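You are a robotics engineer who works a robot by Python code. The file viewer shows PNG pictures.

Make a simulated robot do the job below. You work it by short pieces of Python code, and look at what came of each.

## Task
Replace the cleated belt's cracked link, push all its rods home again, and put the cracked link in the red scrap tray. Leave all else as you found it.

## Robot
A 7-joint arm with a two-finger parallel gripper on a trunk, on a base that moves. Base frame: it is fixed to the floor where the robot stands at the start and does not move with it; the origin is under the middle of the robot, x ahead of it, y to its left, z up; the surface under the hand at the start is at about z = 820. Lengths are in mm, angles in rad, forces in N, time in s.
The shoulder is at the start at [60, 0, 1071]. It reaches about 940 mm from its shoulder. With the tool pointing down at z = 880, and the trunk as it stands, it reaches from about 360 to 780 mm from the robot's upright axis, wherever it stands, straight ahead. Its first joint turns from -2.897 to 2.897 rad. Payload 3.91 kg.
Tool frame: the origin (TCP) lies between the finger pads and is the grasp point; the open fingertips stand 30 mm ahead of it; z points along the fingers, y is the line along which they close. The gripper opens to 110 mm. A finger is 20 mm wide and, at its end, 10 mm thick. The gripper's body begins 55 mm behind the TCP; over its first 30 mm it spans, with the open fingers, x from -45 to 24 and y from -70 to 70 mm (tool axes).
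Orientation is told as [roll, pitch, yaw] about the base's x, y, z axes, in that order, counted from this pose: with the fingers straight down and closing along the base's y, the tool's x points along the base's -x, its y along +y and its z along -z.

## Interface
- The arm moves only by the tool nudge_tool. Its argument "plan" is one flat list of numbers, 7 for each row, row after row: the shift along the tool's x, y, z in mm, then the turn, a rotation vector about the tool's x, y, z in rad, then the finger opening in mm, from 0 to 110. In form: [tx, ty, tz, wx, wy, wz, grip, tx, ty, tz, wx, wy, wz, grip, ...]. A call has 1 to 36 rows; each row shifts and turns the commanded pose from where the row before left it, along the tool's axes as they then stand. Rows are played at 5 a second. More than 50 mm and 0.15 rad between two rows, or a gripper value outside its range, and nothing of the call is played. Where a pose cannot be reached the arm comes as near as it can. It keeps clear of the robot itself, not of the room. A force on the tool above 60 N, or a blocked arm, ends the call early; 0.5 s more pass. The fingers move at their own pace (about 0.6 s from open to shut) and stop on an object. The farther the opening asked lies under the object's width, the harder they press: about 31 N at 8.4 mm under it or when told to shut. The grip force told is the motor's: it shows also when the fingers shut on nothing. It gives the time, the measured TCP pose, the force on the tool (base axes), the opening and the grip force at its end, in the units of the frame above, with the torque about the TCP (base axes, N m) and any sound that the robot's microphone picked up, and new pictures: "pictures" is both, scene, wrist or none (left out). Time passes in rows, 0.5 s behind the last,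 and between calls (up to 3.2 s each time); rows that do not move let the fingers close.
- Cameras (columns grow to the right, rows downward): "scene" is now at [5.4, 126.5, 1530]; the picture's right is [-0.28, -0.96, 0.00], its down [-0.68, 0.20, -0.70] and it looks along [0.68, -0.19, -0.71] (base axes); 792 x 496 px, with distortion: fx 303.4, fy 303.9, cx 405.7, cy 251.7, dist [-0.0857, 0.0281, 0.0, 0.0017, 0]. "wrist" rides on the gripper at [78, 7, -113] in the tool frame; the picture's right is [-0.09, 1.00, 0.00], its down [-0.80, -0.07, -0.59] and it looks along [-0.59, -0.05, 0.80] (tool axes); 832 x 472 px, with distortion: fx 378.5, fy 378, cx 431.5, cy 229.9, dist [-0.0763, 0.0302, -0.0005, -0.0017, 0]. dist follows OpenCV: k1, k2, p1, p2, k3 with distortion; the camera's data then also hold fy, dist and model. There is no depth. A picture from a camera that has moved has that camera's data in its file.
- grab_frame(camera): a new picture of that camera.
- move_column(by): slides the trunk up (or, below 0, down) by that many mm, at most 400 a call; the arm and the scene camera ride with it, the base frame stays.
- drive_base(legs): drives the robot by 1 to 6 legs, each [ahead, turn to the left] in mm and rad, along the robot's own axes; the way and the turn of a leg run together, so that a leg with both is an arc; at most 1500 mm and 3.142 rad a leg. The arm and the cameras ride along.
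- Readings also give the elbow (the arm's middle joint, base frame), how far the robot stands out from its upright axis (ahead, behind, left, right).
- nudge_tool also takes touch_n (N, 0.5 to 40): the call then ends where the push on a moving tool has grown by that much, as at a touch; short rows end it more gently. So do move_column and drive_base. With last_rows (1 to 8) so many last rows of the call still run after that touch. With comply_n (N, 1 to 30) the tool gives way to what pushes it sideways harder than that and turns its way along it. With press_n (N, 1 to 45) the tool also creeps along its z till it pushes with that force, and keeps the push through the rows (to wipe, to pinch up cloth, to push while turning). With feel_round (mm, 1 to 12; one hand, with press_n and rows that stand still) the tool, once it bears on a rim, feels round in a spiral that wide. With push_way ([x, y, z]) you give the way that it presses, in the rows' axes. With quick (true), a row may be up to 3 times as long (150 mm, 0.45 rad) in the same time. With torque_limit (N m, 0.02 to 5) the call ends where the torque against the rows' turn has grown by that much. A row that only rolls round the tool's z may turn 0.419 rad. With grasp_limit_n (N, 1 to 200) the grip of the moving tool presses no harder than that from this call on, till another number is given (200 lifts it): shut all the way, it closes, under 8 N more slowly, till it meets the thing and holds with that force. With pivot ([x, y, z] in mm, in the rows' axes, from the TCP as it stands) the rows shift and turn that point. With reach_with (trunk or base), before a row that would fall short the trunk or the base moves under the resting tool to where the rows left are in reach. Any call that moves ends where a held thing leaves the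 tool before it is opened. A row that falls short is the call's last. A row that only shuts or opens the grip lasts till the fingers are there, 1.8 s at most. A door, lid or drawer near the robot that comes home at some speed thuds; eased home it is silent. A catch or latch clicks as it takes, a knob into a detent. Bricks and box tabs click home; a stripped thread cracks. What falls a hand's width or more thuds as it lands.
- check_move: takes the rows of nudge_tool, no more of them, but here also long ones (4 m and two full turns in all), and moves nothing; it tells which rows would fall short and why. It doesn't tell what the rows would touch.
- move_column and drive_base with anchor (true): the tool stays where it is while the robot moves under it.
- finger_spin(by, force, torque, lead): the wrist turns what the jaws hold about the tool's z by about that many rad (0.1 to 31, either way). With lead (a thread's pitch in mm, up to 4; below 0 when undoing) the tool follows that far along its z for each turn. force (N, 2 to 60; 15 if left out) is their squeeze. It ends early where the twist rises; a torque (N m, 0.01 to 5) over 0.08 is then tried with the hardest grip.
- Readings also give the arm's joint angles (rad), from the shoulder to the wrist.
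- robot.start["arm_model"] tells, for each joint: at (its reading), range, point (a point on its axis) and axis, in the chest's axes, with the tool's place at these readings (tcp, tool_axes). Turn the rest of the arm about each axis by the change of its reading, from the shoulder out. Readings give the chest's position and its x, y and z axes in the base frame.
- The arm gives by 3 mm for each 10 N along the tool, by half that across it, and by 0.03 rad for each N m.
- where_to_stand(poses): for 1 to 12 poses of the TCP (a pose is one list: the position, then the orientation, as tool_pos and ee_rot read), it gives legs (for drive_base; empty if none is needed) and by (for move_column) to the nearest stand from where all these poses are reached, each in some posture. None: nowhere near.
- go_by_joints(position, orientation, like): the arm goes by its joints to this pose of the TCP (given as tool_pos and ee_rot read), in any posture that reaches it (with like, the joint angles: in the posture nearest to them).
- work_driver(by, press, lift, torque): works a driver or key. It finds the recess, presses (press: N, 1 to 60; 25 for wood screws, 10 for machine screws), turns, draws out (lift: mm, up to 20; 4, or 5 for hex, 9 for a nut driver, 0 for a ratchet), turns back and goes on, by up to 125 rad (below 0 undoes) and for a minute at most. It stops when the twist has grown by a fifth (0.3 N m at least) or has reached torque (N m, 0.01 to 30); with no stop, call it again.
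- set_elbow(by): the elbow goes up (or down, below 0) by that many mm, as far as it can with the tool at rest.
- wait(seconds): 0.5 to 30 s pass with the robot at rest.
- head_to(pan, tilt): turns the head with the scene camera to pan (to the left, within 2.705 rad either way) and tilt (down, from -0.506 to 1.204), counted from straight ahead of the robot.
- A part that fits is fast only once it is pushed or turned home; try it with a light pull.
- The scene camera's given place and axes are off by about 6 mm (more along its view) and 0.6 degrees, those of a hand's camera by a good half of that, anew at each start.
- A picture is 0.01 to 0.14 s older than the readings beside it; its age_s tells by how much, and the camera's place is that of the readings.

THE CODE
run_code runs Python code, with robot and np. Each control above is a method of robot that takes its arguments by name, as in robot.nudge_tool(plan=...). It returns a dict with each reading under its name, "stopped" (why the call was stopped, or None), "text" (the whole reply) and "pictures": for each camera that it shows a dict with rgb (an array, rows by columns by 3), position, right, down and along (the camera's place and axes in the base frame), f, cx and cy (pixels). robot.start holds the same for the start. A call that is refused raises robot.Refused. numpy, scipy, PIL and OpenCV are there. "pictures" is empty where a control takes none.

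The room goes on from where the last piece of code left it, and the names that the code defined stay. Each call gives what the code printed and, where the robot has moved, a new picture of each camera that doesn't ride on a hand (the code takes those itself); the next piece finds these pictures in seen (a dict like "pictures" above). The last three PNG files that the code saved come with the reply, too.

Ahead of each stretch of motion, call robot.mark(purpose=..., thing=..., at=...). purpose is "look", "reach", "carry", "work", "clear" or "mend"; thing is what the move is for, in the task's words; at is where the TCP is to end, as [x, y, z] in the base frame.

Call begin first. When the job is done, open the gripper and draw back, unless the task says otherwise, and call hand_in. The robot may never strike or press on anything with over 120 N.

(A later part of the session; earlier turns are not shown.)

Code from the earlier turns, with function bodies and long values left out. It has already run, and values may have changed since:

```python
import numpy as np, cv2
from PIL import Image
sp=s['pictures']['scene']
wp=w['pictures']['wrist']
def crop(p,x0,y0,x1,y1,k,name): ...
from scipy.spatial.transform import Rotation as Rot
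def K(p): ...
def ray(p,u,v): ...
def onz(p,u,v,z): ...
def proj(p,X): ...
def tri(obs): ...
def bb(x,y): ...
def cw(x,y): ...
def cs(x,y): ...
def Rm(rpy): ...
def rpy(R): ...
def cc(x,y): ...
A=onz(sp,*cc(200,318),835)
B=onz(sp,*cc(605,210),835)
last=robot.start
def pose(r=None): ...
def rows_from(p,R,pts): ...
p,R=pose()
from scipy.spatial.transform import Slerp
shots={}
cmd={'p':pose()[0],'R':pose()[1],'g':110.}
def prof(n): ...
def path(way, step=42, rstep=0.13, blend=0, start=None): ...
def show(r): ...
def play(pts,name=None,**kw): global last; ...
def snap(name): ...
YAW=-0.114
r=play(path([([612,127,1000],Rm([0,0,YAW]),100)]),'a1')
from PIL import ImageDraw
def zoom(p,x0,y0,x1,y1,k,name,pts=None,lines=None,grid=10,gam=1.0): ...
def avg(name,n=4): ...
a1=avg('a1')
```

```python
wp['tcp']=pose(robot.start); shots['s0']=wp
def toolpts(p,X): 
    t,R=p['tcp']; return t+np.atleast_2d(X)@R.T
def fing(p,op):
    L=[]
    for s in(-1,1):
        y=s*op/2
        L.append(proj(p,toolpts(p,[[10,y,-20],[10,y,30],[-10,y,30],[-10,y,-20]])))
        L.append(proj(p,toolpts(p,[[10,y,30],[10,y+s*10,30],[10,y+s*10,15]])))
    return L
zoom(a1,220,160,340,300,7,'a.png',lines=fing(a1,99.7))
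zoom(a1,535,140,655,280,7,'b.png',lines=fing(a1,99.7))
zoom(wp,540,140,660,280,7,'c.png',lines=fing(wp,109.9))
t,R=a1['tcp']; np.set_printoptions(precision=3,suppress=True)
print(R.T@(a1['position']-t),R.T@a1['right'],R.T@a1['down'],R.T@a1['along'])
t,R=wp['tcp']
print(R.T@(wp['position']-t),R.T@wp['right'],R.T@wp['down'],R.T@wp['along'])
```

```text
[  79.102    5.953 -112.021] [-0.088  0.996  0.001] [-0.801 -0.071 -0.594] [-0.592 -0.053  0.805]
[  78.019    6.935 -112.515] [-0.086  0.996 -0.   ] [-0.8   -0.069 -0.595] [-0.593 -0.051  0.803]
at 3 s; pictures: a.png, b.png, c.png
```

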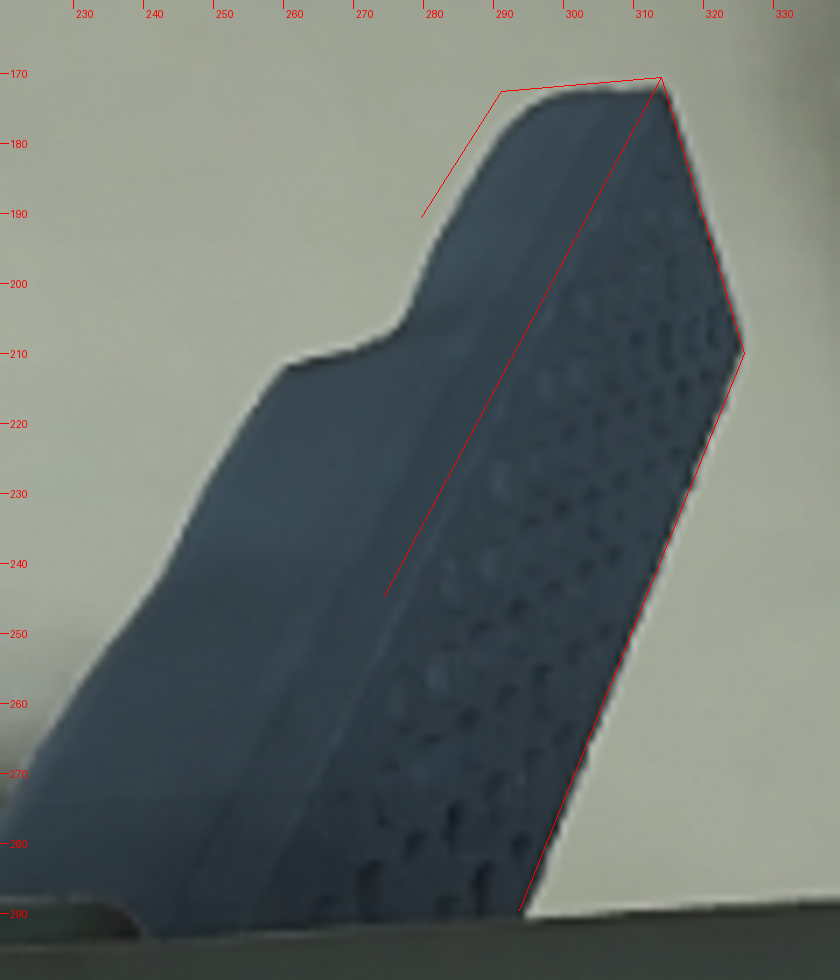

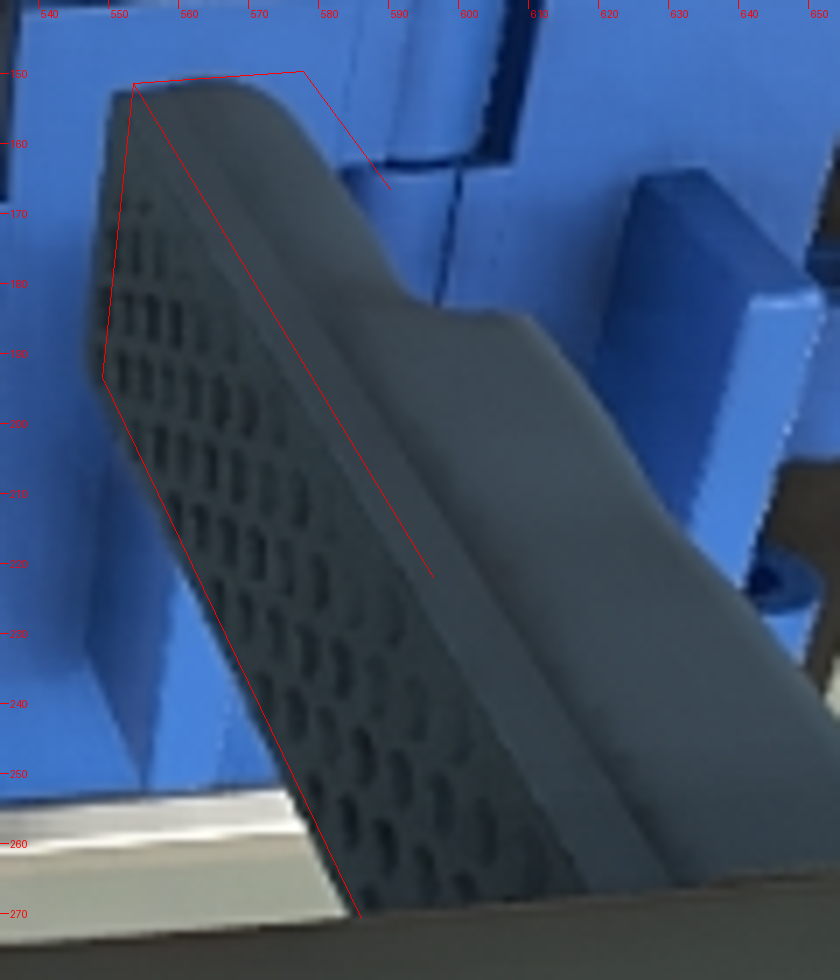

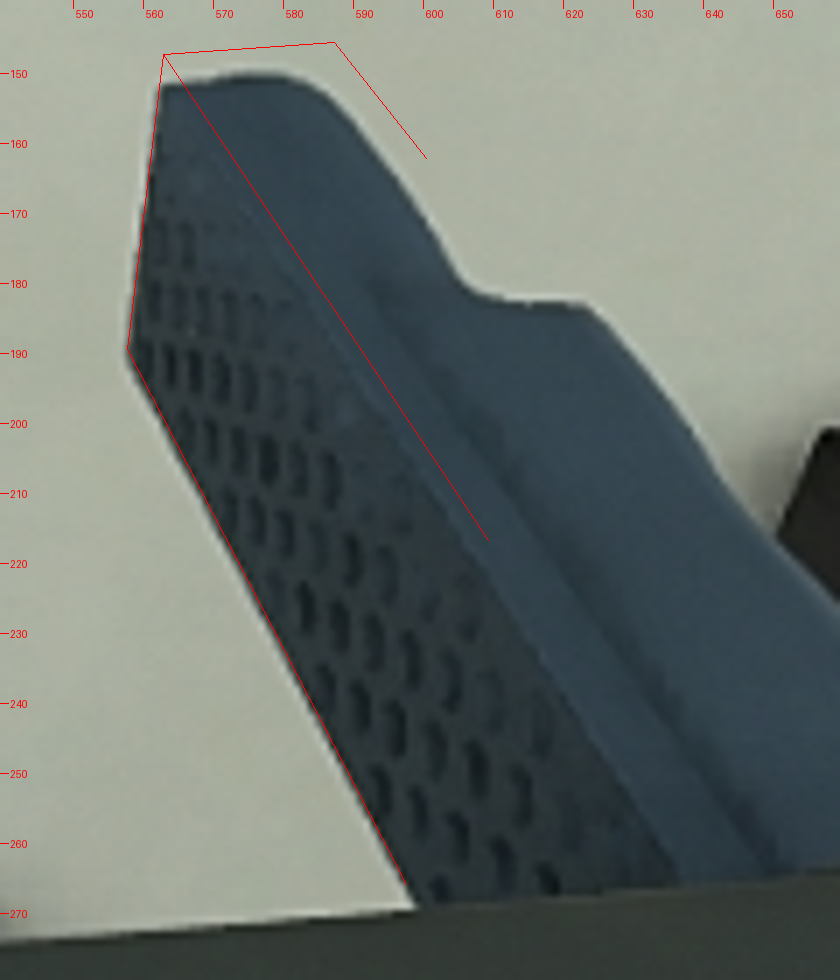

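```python
def Z(x0,y0,k): return lambda x,y:(x0+x/k-.5,y0+y/k-.5)
za=Z(385,90,9); zb=Z(500,85,8); zc=Z(360,165,7); z0=Z(640,180,6)
np.set_printoptions(precision=1,suppress=True)
F={'baseFR bottom':((107,129),(718/2-.5,249/2-.5)),
'baseFL bottom':((1058,145),zb(1282,128)),
'base FR top':((198,236),(699/2-.5,294/2-.5)),
'post4 top outer R':((412,240),za(102,440)),
'post4 top outer L':((488,240),za(355,425)),
'post3 top outer L':((703,243),za(1035,370)),
'post2 top outer L':((922,247),zb(615,320)),
'post1 top outer L':((1147,250),zb(1222,278)),
'post4 bot outer R':((325,156),za(132,283)),
'link4 top near R':((360,279),za(17,570)),
'link3 top near R':((581,282),za(694,513)),
'link2 top near R':((797,285),zb(305,453)),
'link1 top near R':((1017,288),zb(905,408)),
'cleat3 top near R':((668,434),zc(882,202)),
'cleat3 top near L':((697,435),zc(961,197)),
'cleat4 top near R':((447,432),zc(338,245)),
'rail far L':((962,640),None),
}
for n,(a,b) in F.items():
    if b is None: continue
    print(n,*tri([(wp,*z0(*a)),(a1,*b)]))
```

```text
baseFR bottom [631.2  62.5 815.1] [array([-0.1,  0.2]), array([ 0.1, -0.4])]
baseFL bottom [659.3 305.5 811.4] [array([-0.6,  0.7]), array([ 0.7, -1.5])]
base FR top [631.7  62.2 858.1] [array([-0.1,  0.2]), array([ 0.1, -0.4])]
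post4 top outer R [626.5  99.6 872.6] [array([-0.2,  0.6]), array([ 0.2, -1.2])]
post4 top outer L [629.4 118.2 871.1] [array([-0.3,  0.8]), array([ 0.3, -1.6])]
post3 top outer L [635.5 168.4 870. ] [array([-0.4,  0.8]), array([ 0.4, -1.8])]
post2 top outer L [641.5 219.7 869.2] [array([-0.4,  0.7]), array([ 0.5, -1.6])]
post1 top outer L [647.3 271.  868.9] [array([-0.7,  0.8]), array([ 0.8, -1.9])]
post4 bot outer R [626.7  99.4 839.2] [array([-0.2,  0.5]), array([ 0.2, -1.1])]
link4 top near R [635.1  90.8 873.5] [array([-0.1,  0.4]), array([ 0.1, -0.9])]
link3 top near R [640.7 141.6 873.4] [array([-0.2,  0.5]), array([ 0.2, -1.1])]
link2 top near R [647.1 192.7 872.3] [array([-0.3,  0.7]), array([ 0.3, -1.4])]
link1 top near R [652.5 243.3 872.3] [array([-0.5,  0.7]), array([ 0.5, -1.6])]
cleat3 top near R [663.2 152.  900.2] [array([-0.3,  1. ]), array([ 0.2, -2.1])]
cleat3 top near L [664.5 159.2 899.6] [array([-0.2,  0.9]), array([ 0.2, -2. ])]
cleat4 top near R [657.5 101.7 900.5] [array([-0.2,  1. ]), array([ 0.2, -2. ])]
at 3 s; pictures: none, as the robot has not moved
```

```python
for z in (864,866,868):
    print(z,'end3',onz(a1,*za(553,188),z),'end2',onz(a1,*za(1250,140),z),'end1',onz(a1,*zb(812,116),z))
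for z in (872,874):
    print(z,'h3 top edge',onz(a1,*za(557,228),z),onz(a1,*za(572,514),z),'h2',onz(a1,*za(1272,178),z),onz(a1,*za(1258,462),z))
    P=[onz(a1,*q,z) for q in (za(17,570),za(694,513),zb(305,453),zb(905,408),zc(316,690),zc(747,659),zc(1184,630))]
    print(np.array(P)); print(np.arctan2(*(P[3]-P[0])[[0,1]]),np.arctan2(*(P[5]-P[1])[[1,0]]),np.arctan2(*(P[4]-P[0])[[1,0]]),np.arctan2(*(P[6]-P[2])[[1,0]]))
print(onz(a1,*za(457,185),866)-onz(a1,*za(650,190),866))
```

```text
864 end3 [618.2 135.3 864. ] end2 [624.5 186.1 864. ] end1 [630.  237.1 864. ]
866 end3 [617.5 135.3 866. ] end2 [623.8 185.7 866. ] end1 [629.3 236.4 866. ]
868 end3 [616.8 135.4 868. ] end2 [623.1 185.4 868. ] end1 [628.5 235.6 868. ]
872 h3 top edge [618.4 135.2 872. ] [640.3 132.4 872. ] h2 [624.7 186.  872. ] [646.3 183.6 872. ]
[[636.4  90.2 872. ]
 [642.1 141.4 872. ]
 [648.2 192.5 872. ]
 [653.8 243.2 872. ]
 [736.3  78.2 872. ]
 [741.8 129.6 872. ]
 [747.9 181.2 872. ]]
0.1133113772154322 -0.11770752874738177 -0.11967009977808174 -0.11323948843772139
874 h3 top edge [617.7 135.3 874. ] [639.5 132.5 874. ] h2 [623.9 185.7 874. ] [645.3 183.3 874. ]
[[635.5  90.6 874. ]
 [641.2 141.4 874. ]
 [647.3 192.1 874. ]
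 [652.8 242.3 874. ]
 [734.6  78.7 874. ]
 [740.1 129.7 874. ]
 [746.1 180.9 874. ]]
0.11331137721543148 -0.1177075287473817 -0.11967009977808159 -0.11323948843772128
[ -3.2 -13.7   0. ]
at 3 s; pictures: none, as the robot has not moved
```

```python
YAW=-0.115
U=np.array([np.cos(YAW),np.sin(YAW),0]); V=np.array([-np.sin(YAW),np.cos(YAW),0]); W=np.array([0,0,1.])
RV=Rm([0,0,YAW])
robot.mark(purpose='reach',thing='rod on the left of the cracked link',at=[628,185,890])
r=play(path([([627,185.2,922],RV,36)],step=32))
a2=avg('a2'); Image.fromarray(a2['rgb']).resize((1664,944),Image.BICUBIC).save('w.png')
zoom(a2,300,110,560,290,6,'a.png',lines=fing(a2,last['opening']))
t,R=a2['tcp']; print(R.T@(a2['position']-t))
```

```text
t 5.0 pos [627.0, 183.8, 921.0] rot [0.004, 0.001, -0.118] F [-0.7, 0.0, 0.9] M [0.03, -0.03, 0.0] open 35.6 grip 0.1 stopped None {}
cmd [627.  185.2 922. ]
[  77.6    9.3 -112.9]
at 5 s; pictures: scene, w.png, a.png
```

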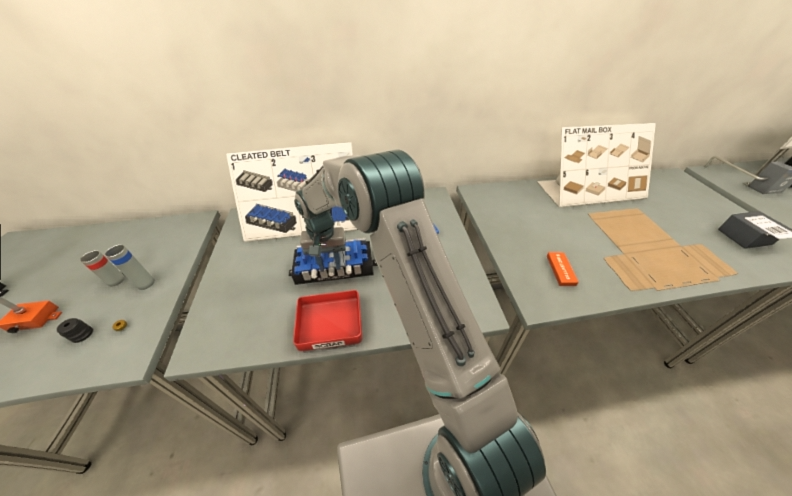

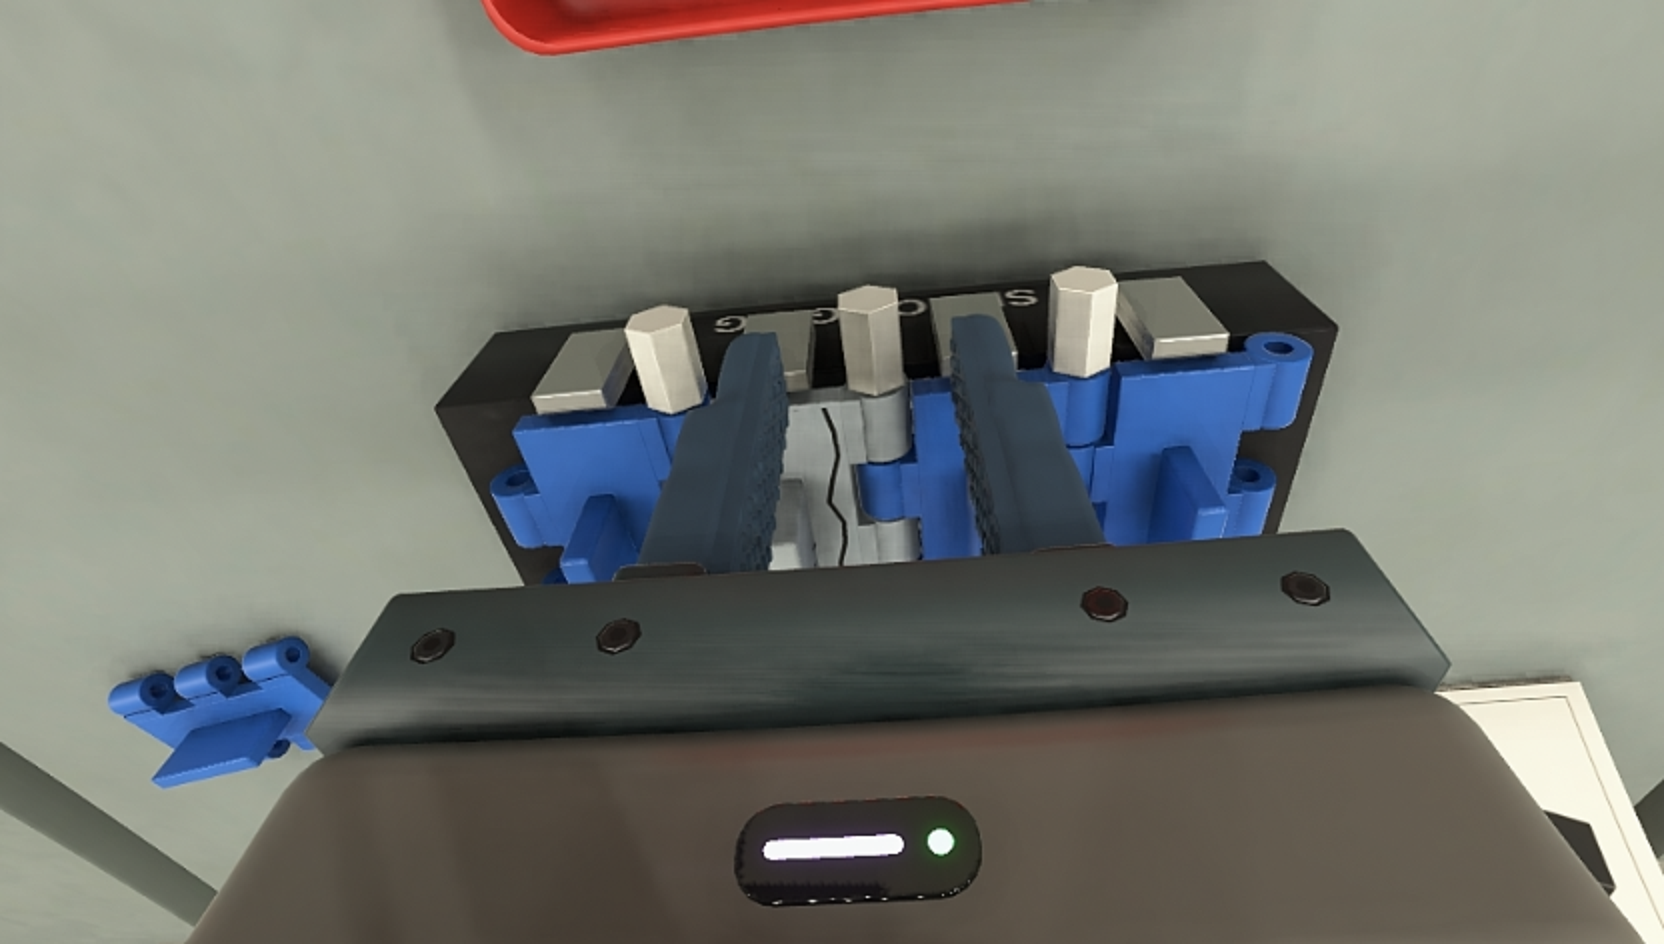

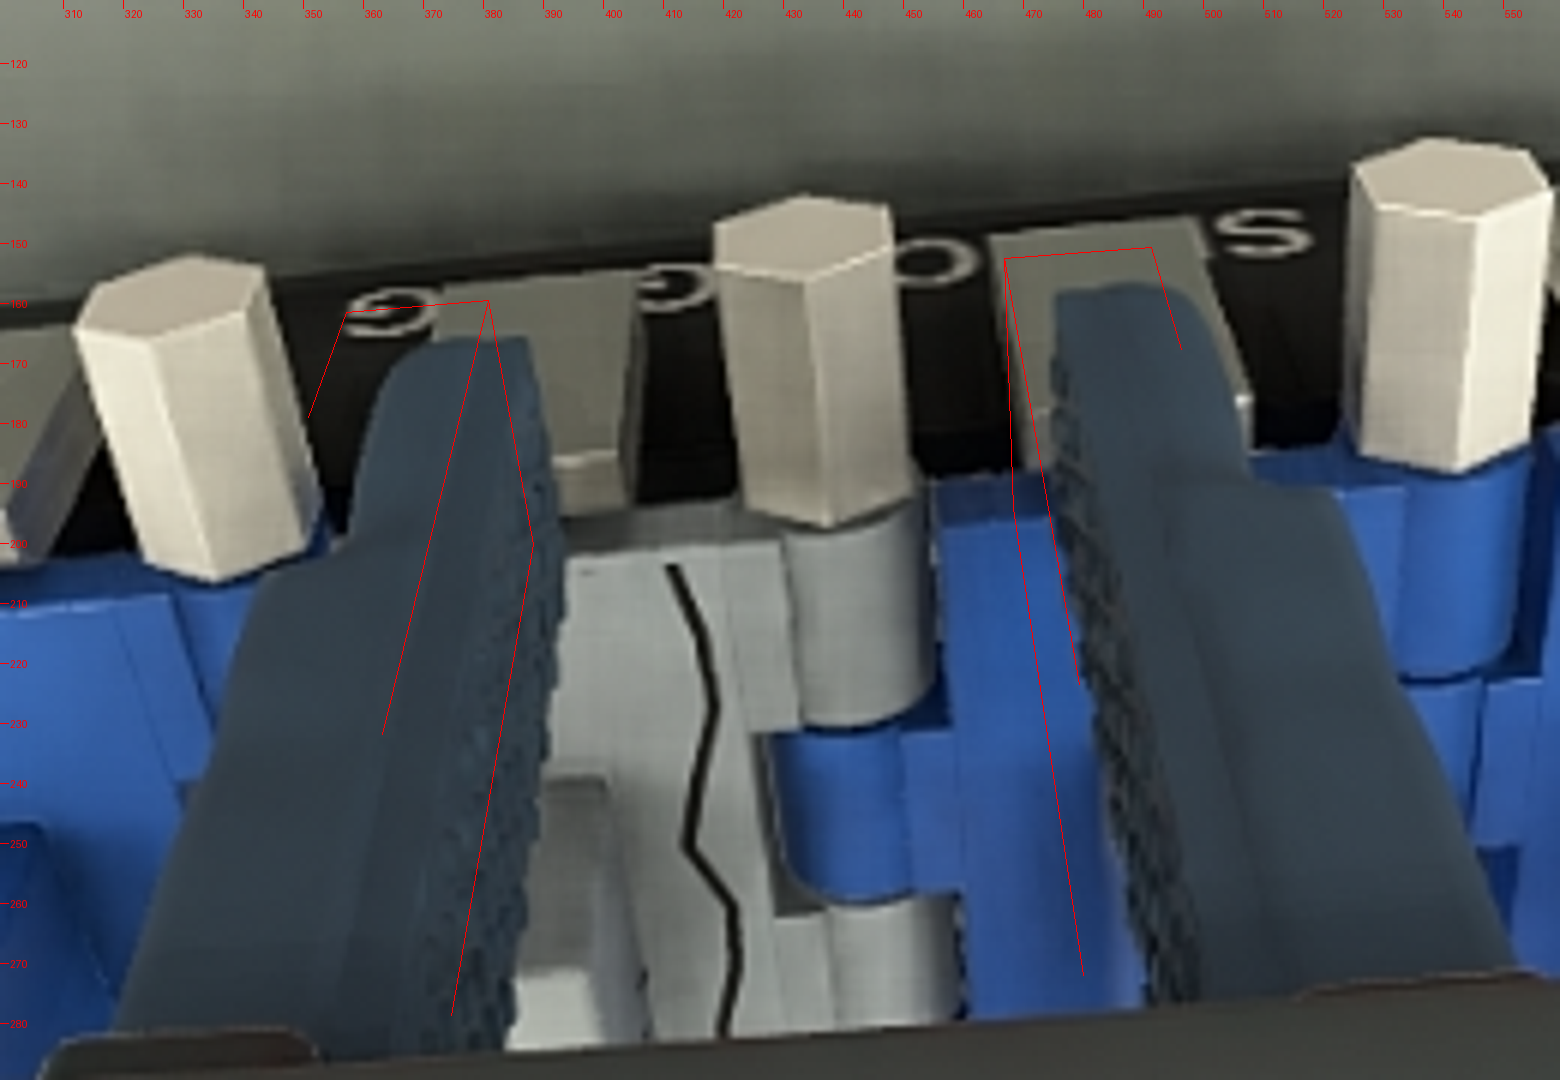

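```python
np.set_printoptions(precision=3,suppress=True)
def camR(p): return np.array([p['right'],p['down'],p['along']]).T
for p,t,R in [(wp,np.array([407,-238.,1142]),Rm([0,0,0])),(a1,np.array([612,127,1000.]),Rm([0,0,-0.114])),(a2,np.array([627,185.2,922]),RV)]:
    print(R.T@(p['position']-t),(R.T@camR(p)).T.ravel())
zoom(a2,205,150,345,295,9,'a.png',gam=0.7)
zoom(a2,545,120,685,275,9,'b.png',gam=0.7)
zoom(a1,335,110,445,200,10,'c.png',gam=0.7)
```

```text
[  78.1    7.4 -113.1] [-0.087  0.996 -0.001 -0.801 -0.071 -0.595 -0.592 -0.051  0.804]
[  79.092    6.847 -111.3  ] [-0.088  0.996  0.001 -0.802 -0.071 -0.593 -0.591 -0.053  0.805]
[  77.292    7.682 -112.   ] [-0.091  0.996 -0.003 -0.8   -0.075 -0.595 -0.593 -0.052  0.804]
at 5 s; pictures: a.png, b.png, c.png
```

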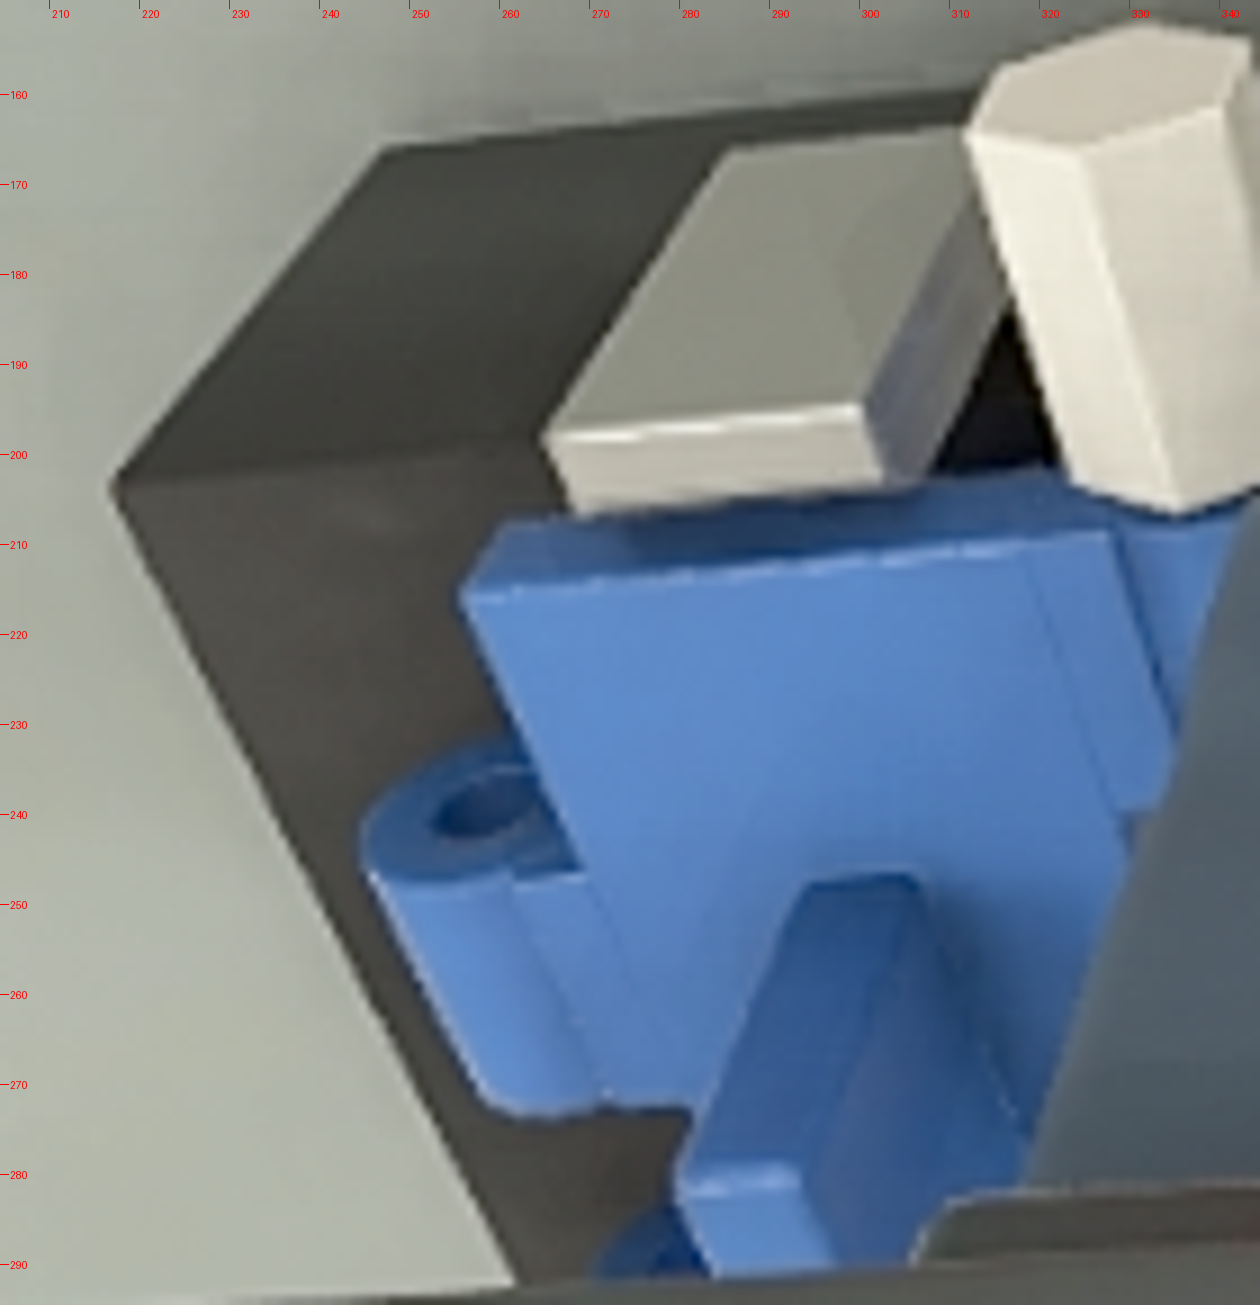

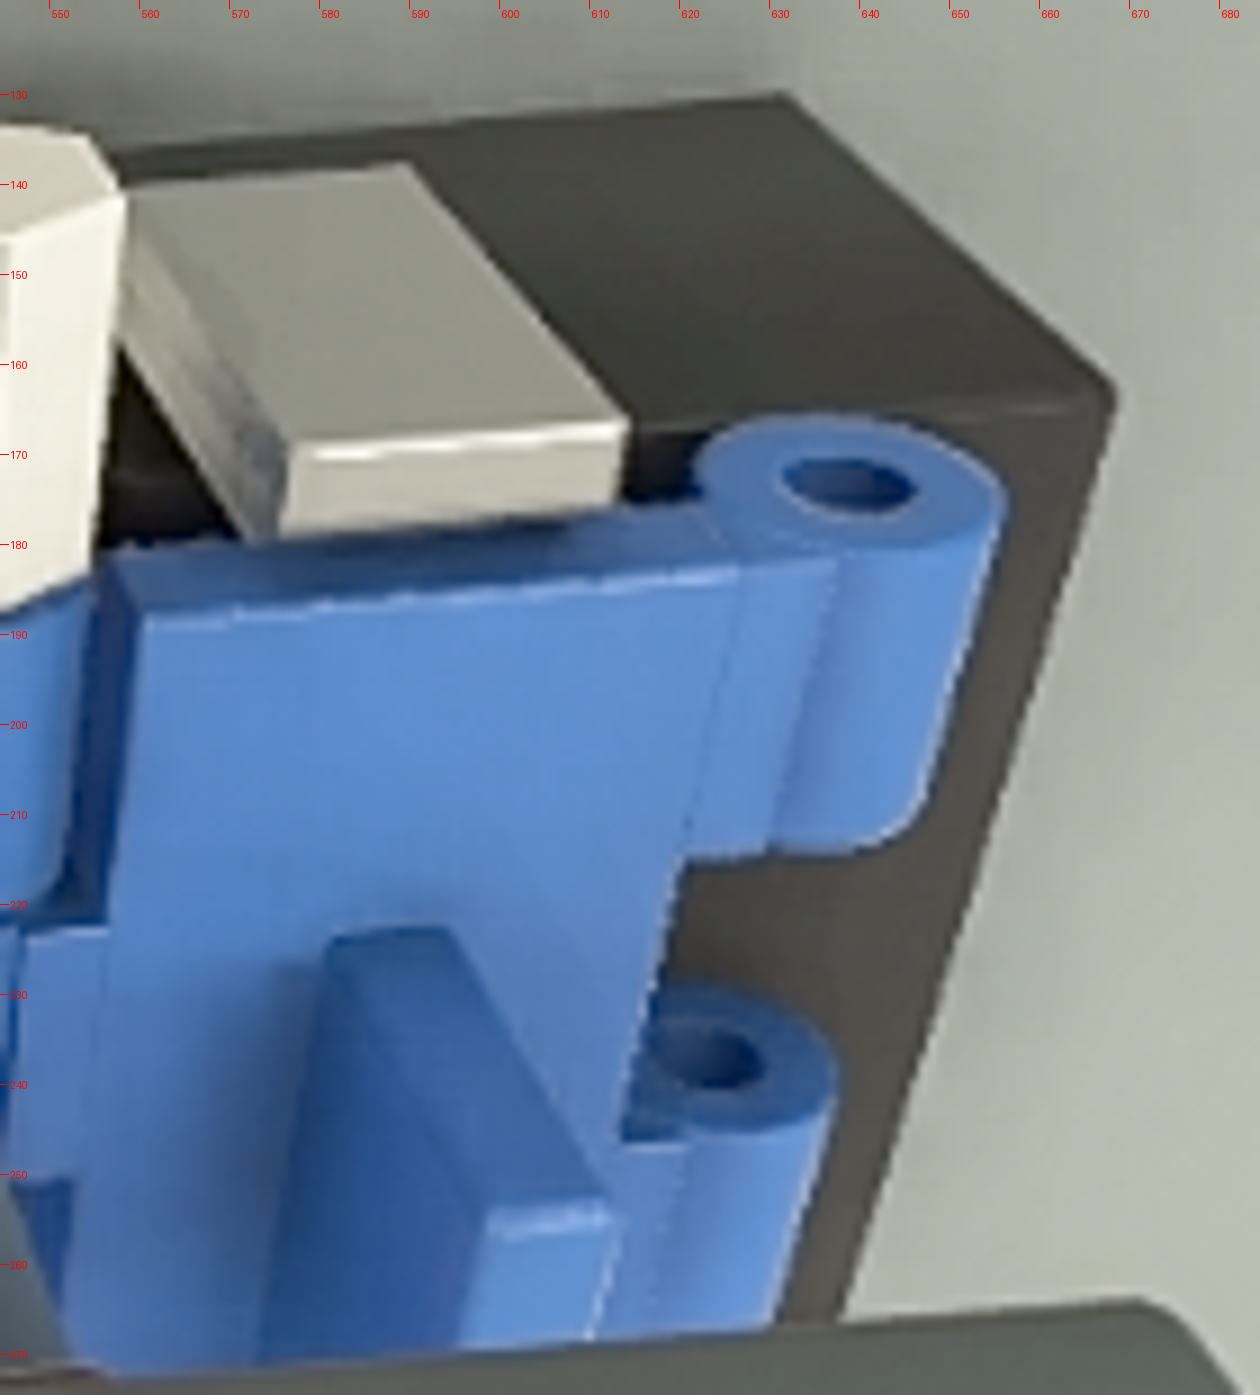

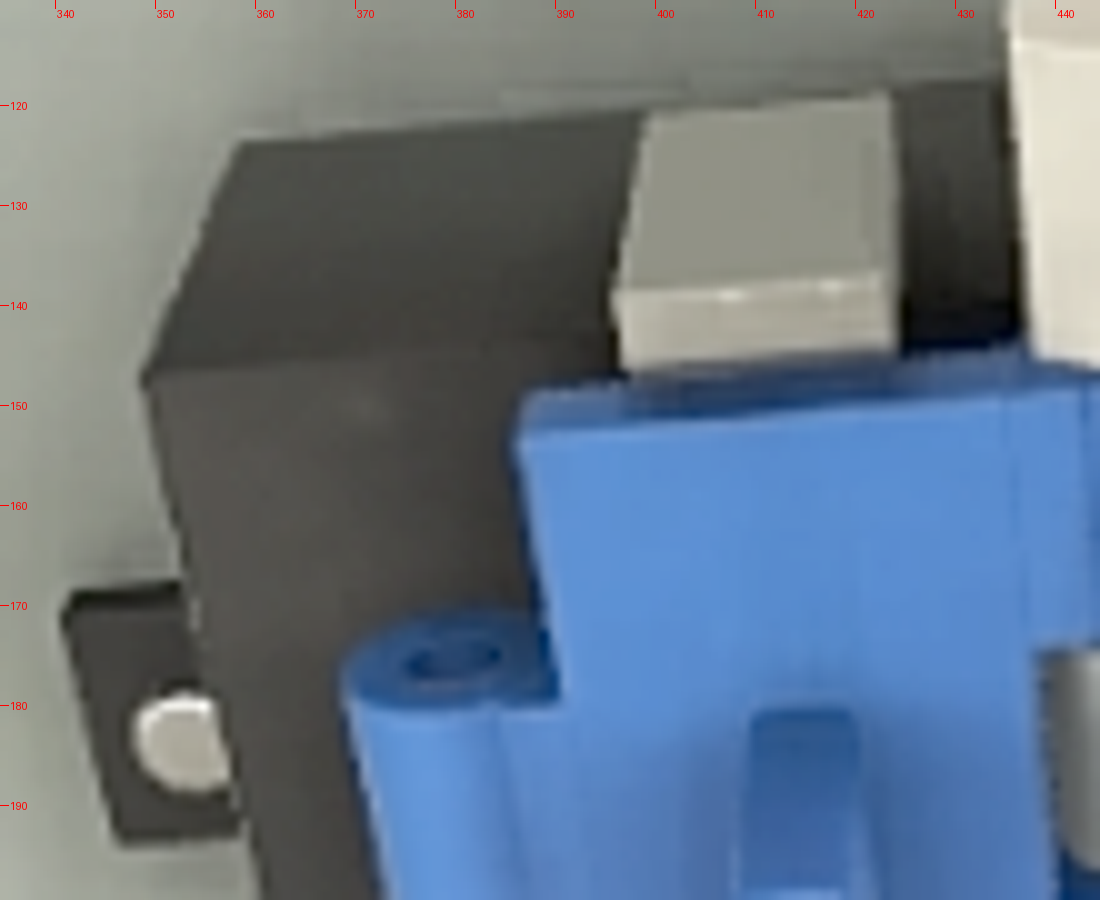

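```python
from scipy.optimize import least_squares
za2=Z(205,150,9); zb2=Z(545,120,9); zm2=Z(300,110,6); zd=Z(335,110,10)
OBS={'s0':{'bFRb':z0(107,129),'bFLb':z0(1058,145),'bFRt':z0(198,236),'p4bR':z0(325,156),'l4':z0(360,279),'l3':z0(581,282),'l2':z0(797,285),'l1':z0(1017,288),'p4tL':z0(488,240),'p1tL':z0(1147,250)},
'a1':{'bFRb':zd(240,143),'bFRt':zd(140,380),'p4bR':zd(648,113),'p4tR':zd(612,290),'p4tL':zd(897,268),'l4':zd(515,437),'bore4':zd(452,658),'bFLb':zb(1282,128),'bFLt':zb(1527,292),'bore1':zb(1355,336),'p1bL':zb(1053,150),'p1tL':zb(1222,278),'p1tR':zb(1003,297),'l1':zb(905,408),'l2':zb(305,453),'l3':za(694,513),'h3':za(554,190),'h2':za(1251,137),'h1':zb(814,115)},
'a2':{'bFRb':za2(384,147),'bFRt':za2(110,488),'p4bR':za2(728,150),'p4tR':za2(542,436),'p4tL':za2(862,402),'l4':za2(460,597),'bore4':za2(496,801),'bFLb':zb2(785,92),'bFLt':zb2(1119,395),'p1bL':zb2(411,163),'p1tL':zb2(629,419),'p1tR':zb2(288,450),'bore1':zb2(849,484),'l1':zb2(143,622),'l2':zm2(945,527),'h3':zm2(171,297),'h2':zm2(803,238),'h1':zm2(1453,178)}}
CMD={'s0':(np.array([407,-238.,1142]),Rm([0,0,0])),'a1':(np.array([612,127,1000.]),Rm([0,0,-0.114])),'a2':(np.array([627,185.2,922]),RV)}
# nominal mount
MT=np.array([78.1,7.2,-112.6]); MR=Rot.from_matrix([p['tcp'][1].T@camR(p) for p in (wp,a1,a2)]).mean().as_matrix()
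fa=Z(220,160,7); fb=Z(535,140,7); fc=Z(540,140,7)
FO=[([10,-99.7/2,30],fa(666,88)),([-10,-99.7/2,30],fa(744,352)),([10,99.7/2,30],fb(113,92)),([-10,99.7/2,30],fb(86,372)),([10,109.9/2,30],fc(161,86)),([-10,109.9/2,30],fc(127,362)),([10,-17.8,30],zm2(527,338)),([10,17.8,30],zm2(1057,293))]
KK=K(a1); DD=np.array(a1['dist'],float)
def pc(c): return cv2.projectPoints(np.ascontiguousarray(c,float).reshape(-1,1,3),np.zeros(3),np.zeros(3),KK,DD)[0].reshape(-1,2)
def BA():
    names=sorted({k for o in OBS.values() for k in o if sum(k in oo for oo in OBS.values())>1}); V_=list(OBS)
    X0=np.array([tri([(shots[v],*OBS[v][n]) for v in V_ if n in OBS[v]])[0] for n in names])
    def unpack(x):
        mt=MT+x[:3]; mr=MR@Rot.from_rotvec(x[3:6]).as_matrix(); fs=x[6:9]
        P={v:(CMD[v][0]+x[9+6*i:12+6*i],Rot.from_rotvec(x[12+6*i:15+6*i]).as_matrix()@CMD[v][1]) for i,v in enumerate(V_)}
        X=dict(zip(names,x[9+6*len(V_):].reshape(-1,3))); return mt,mr,fs,P,X
    def res(x,vb=False):
        mt,mr,fs,P,X=unpack(x); r=[x[:3]/3,x[3:6]/0.006,fs/[.7,.5,.4]]
        for i,v in enumerate(V_):
            t,R=P[v]; p=shots[v]
            r+=[x[9+6*i:12+6*i]/0.8,x[12+6*i:15+6*i]/0.004,(t-p['tcp'][0])/0.9,Rot.from_matrix(R@p['tcp'][1].T).as_rotvec()/0.002,(t+R@MT-p['position'])/0.8,Rot.from_matrix(R@MR@camR(p).T).as_rotvec()/0.002]
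            ns=[n for n in OBS[v] if n in X]
            e=pc((np.array([X[n] for n in ns])-(t+R@mt))@(R@mr))-np.array([OBS[v][n] for n in ns]); r.append(e.ravel()/0.35)
            if vb: print(v,'rms',np.sqrt((e**2).mean()),'dpos',x[9+6*i:12+6*i],'drot',x[12+6*i:15+6*i])
        Xf=np.array([[q[0]-np.sign(q[0])*fs[0],q[1]+np.sign(q[1])*fs[1],q[2]+fs[2]] for q,_ in FO])
        e=pc((Xf-mt)@mr)-np.array([u for _,u in FO]); r.append(e.ravel()/0.7)
        if vb: print('fing',e.ravel())
        return np.concatenate(r)
    x=least_squares(res,np.r_[np.zeros(9+6*len(V_)),X0.ravel()],loss='soft_l1',f_scale=2,x_scale='jac').x
    res(x,True); print('mount',x[:9]); return unpack(x)
mt,mr,fs,PP,XX=BA()
O=np.array([624,185.,0])
def B(X): return (np.array(X)-O)@np.array([U,V,W]).T
def Wd(s,v,z): return O+s*U+v*V+z*W
for n,x in XX.items(): print(n,x.round(1),B(x).round(1))
```

```text
s0 rms 0.17751831153966185 dpos [0.006 0.238 0.333] drot [ 0.001  0.001 -0.001]
a1 rms 0.20545980100705125 dpos [-0.453  0.366 -0.365] drot [-0.     0.002  0.003]
a2 rms 0.13822459586858138 dpos [ 0.24 -0.37 -0.89] drot [ 0.004 -0.    -0.005]
fing [-0.185  0.173  0.047  0.013  0.057 -0.101 -0.098 -0.285  0.24  -0.154
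  0.293  0.289  0.396 -0.093 -0.86   0.138]
mount [ 3.895 -1.487 -2.816 -0.002  0.004  0.006  0.202  0.732  0.045]
bFLb [656.8 304.9 819.2] [ 18.9 122.8 819.2]
bFLt [658.5 306.2 861.4] [ 20.4 124.3 861.4]
bFRb [629.6  63.5 819. ] [  19.5 -120.   819. ]
bFRt [630.4  62.7 862.5] [  20.4 -120.7  862.5]
bore1 [655.3 285.9 870.6] [ 19.5 103.8 870.6]
bore4 [653.1  80.2 870. ] [  40.9 -100.7  870. ]
h1 [627.1 237.7 870. ] [ -3.   52.7 870. ]
h2 [621.2 186.7 870.5] [ -2.9   1.3 870.5]
h3 [615.2 136.2 870.8] [ -3.2 -49.5 870.8]
l1 [650.7 243.7 878.5] [ 19.8  61.3 878.5]
l2 [645.4 193.3 877.8] [ 20.4  10.7 877.8]
l3 [639.  142.3 878.4] [ 19.8 -40.7 878.4]
l4 [633.6  91.2 878.4] [ 20.3 -92.  878.4]
p1bL [645.5 271.1 841.5] [ 11.5  88.  841.5]
p1tL [645.1 270.6 876. ] [ 11.1  87.4 876. ]
p1tR [643.9 252.7 874.8] [ 12.1  69.5 874.8]
p4bR [625.2 100.4 843.7] [ 10.9 -83.9 843.7]
p4tL [627.4 118.5 877. ] [ 11.  -65.7 877. ]
p4tR [625.2 100.2 877.4] [ 11.  -84.1 877.4]
at 5 s; pictures: none, as the robot has not moved
```

```python
def cal(p,t=None,R=None):
    # calibrated camera for a picture, from a TCP pose
    q=dict(p)
    if t is None:
        R=Rot.from_matrix([p['tcp'][1],camR(p)@MR.T,p['cmd'][1]]).mean(weights=[1,1,.3]).as_matrix(); t=(p['tcp'][0]+(p['position']-R@MT)+p['cmd'][0])/3
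    C=R@mr; q['position']=t+R@mt; q['right'],q['down'],q['along']=C.T; q['tcp']=(t,R); return q
_avg=avg
def avg(name,n=3):
    w=_avg(name,n); w['cmd']=(cmd['p'].copy(),cmd['R'].copy()); CMD[name]=w['cmd']
    Image.fromarray(w['rgb']).resize((1664,944),Image.BICUBIC).save('w.png'); return w
def hold(g,n=2): return [(cmd['p'],cmd['R'],g)]*n
G2=Wd(-0.8,1.6,894.8)
pts=path([(G2,RV,26)],step=12)
r=play(pts+[(G2,RV,0)]+[(G2,RV,0)]*2)
a3=avg('a3'); zoom(a3,330,130,540,290,7,'a.png')
```

```text
t 6.6 pos [623.4, 185.5, 908.2] rot [0.005, -0.02, -0.109] F [-3.4, -0.5, 28.2] M [-0.05, -0.17, -0.08] open 0.0 grip 23.6 stopped None {}
cmd [623.389 186.681 894.8  ]
at 7 s; pictures: scene, w.png, a.png
```

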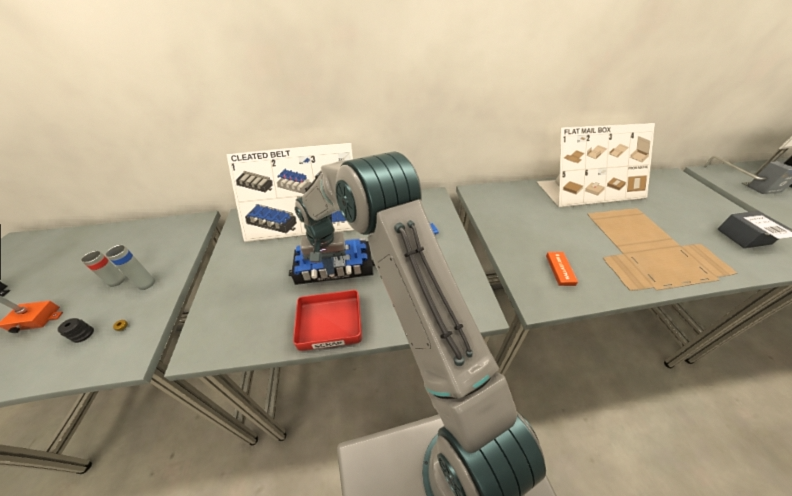

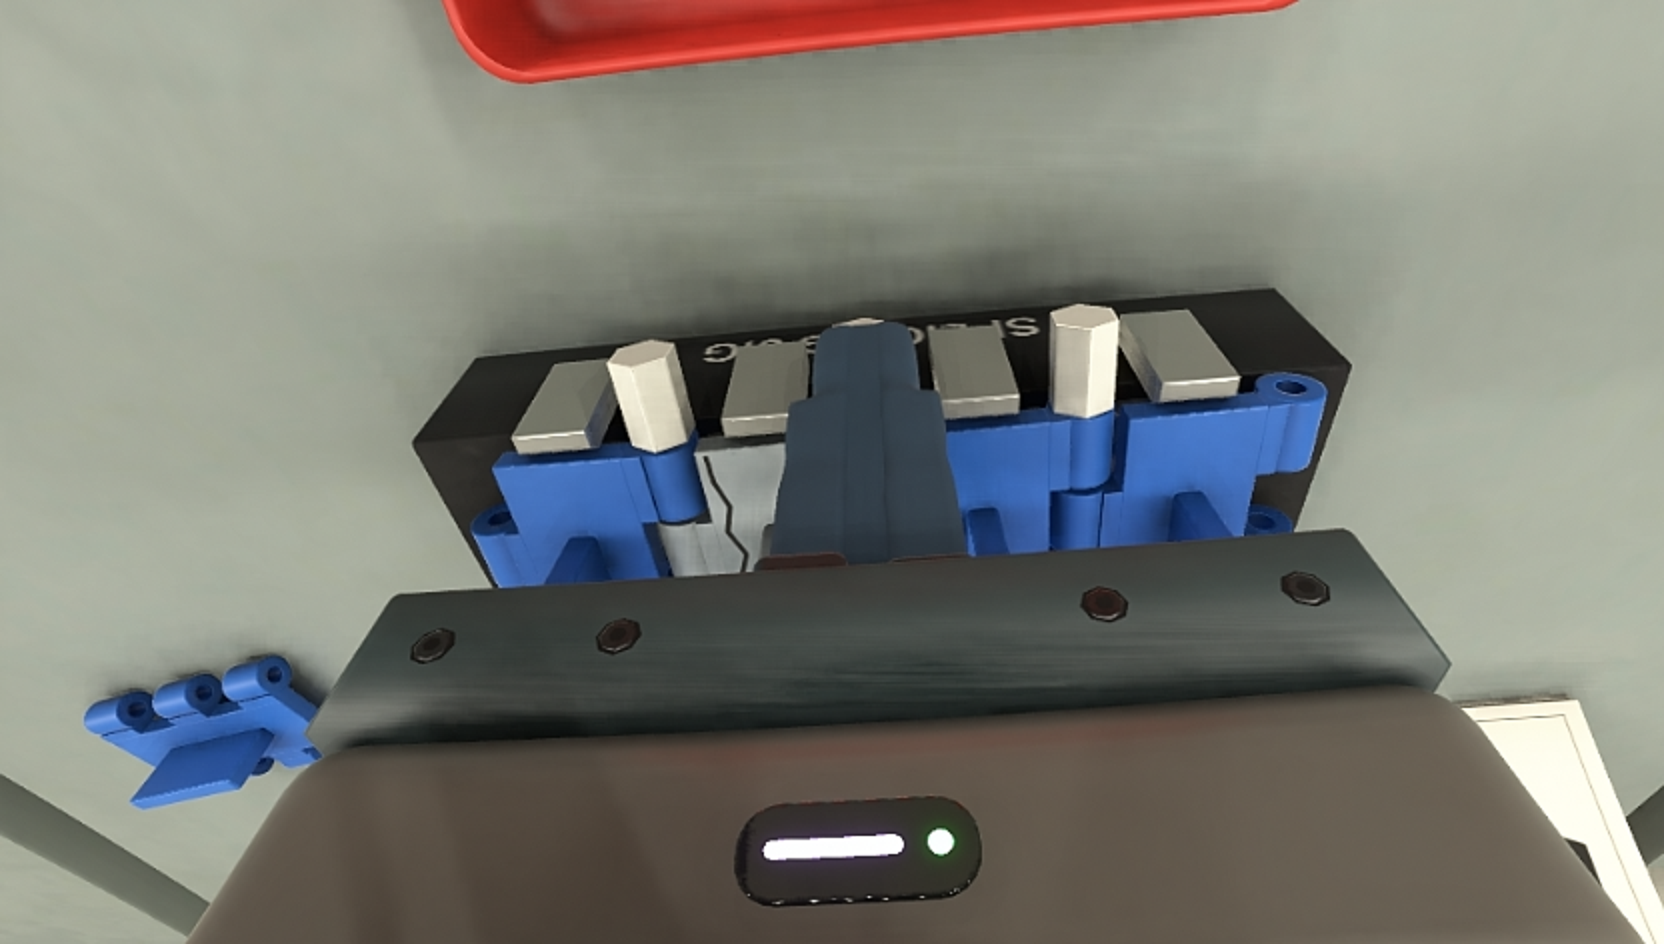

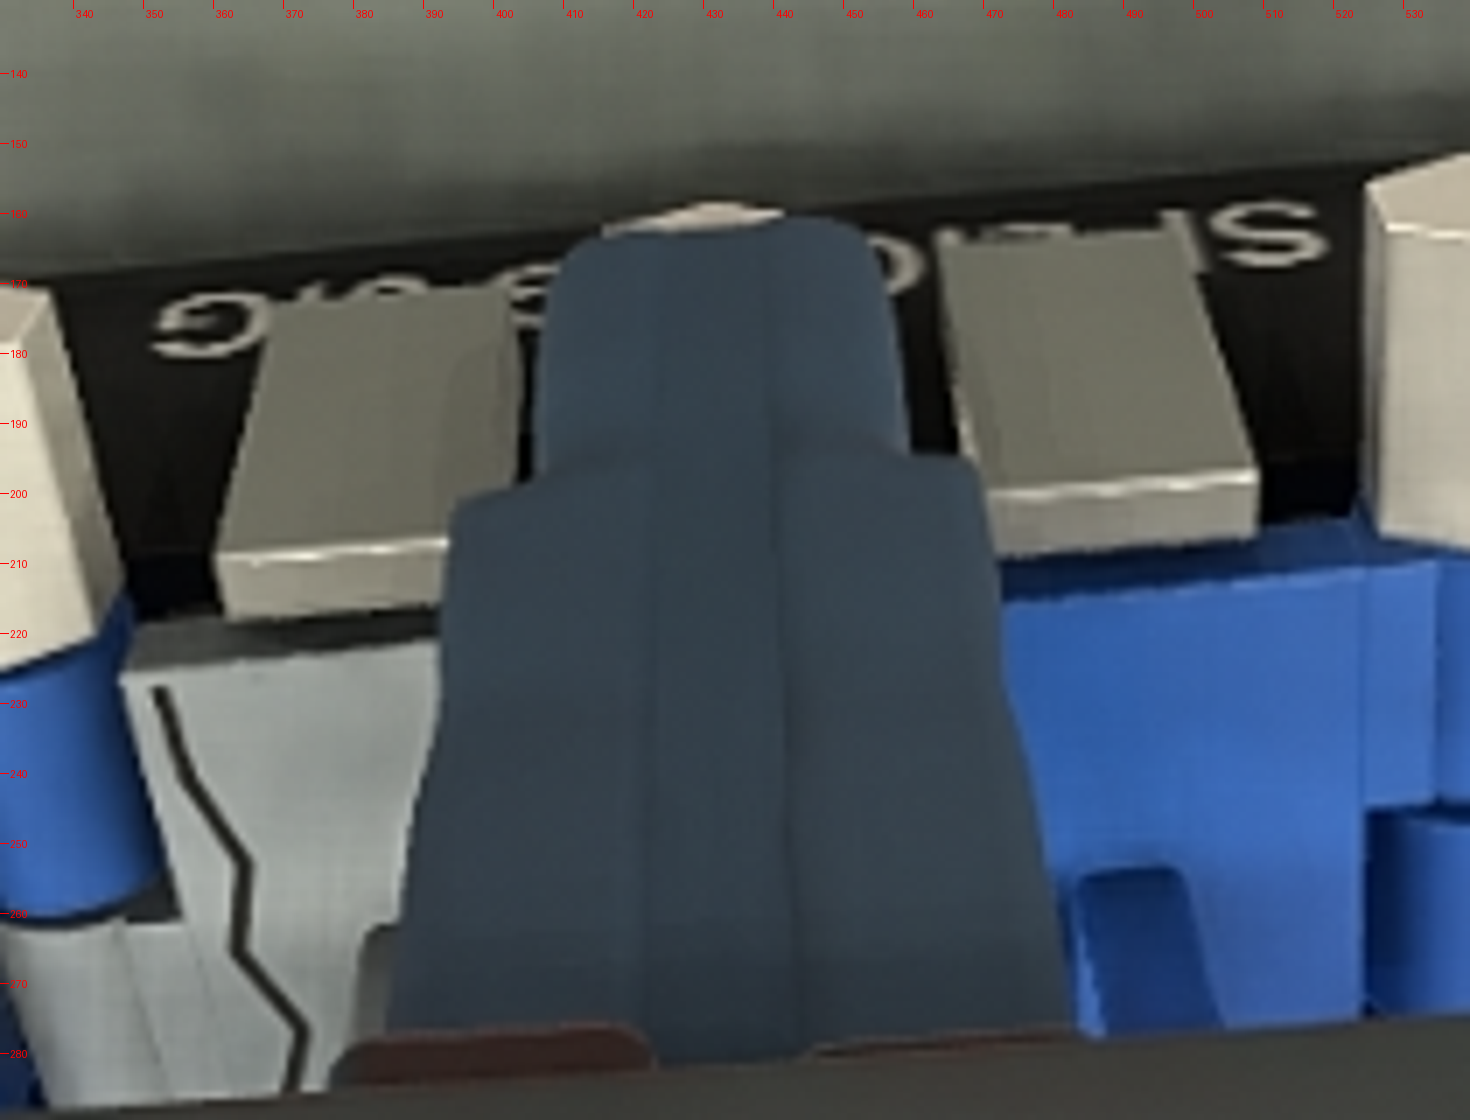

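```python
robot.mark(purpose='mend',thing='rod on the left of the cracked link',at=[622.6,186.8,894.8])
G2=Wd(-1.6,1.6,894.8)
up=Wd(-1.6,1.6,911)
pts=[(Wd(-0.8,1.6,909),RV,0),(up,RV,24),(up,RV,24),(up,RV,24)]
r=play(pts)
r=play(path([(G2,RV,24)],step=7),touch_n=6)
a4=avg('a4'); zoom(a4,330,130,540,290,7,'a.png')
```

```text
t 7.5 pos [623.3, 185.8, 910.0] rot [0.003, 0.0, -0.11] F [-0.3, -0.4, 0.0] M [-0.03, 0.07, -0.01] open 23.9 grip 0.0 stopped None {}
cmd [622.594 186.773 911.   ]
t 8.7 pos [623.3, 185.8, 894.8] rot [0.003, 0.0, -0.11] F [-0.3, -0.4, -0.5] M [0.02, 0.05, 0.0] open 23.9 grip 0.1 stopped None {}
cmd [622.594 186.773 894.8  ]
at 9 s; pictures: scene, w.png, a.png
```

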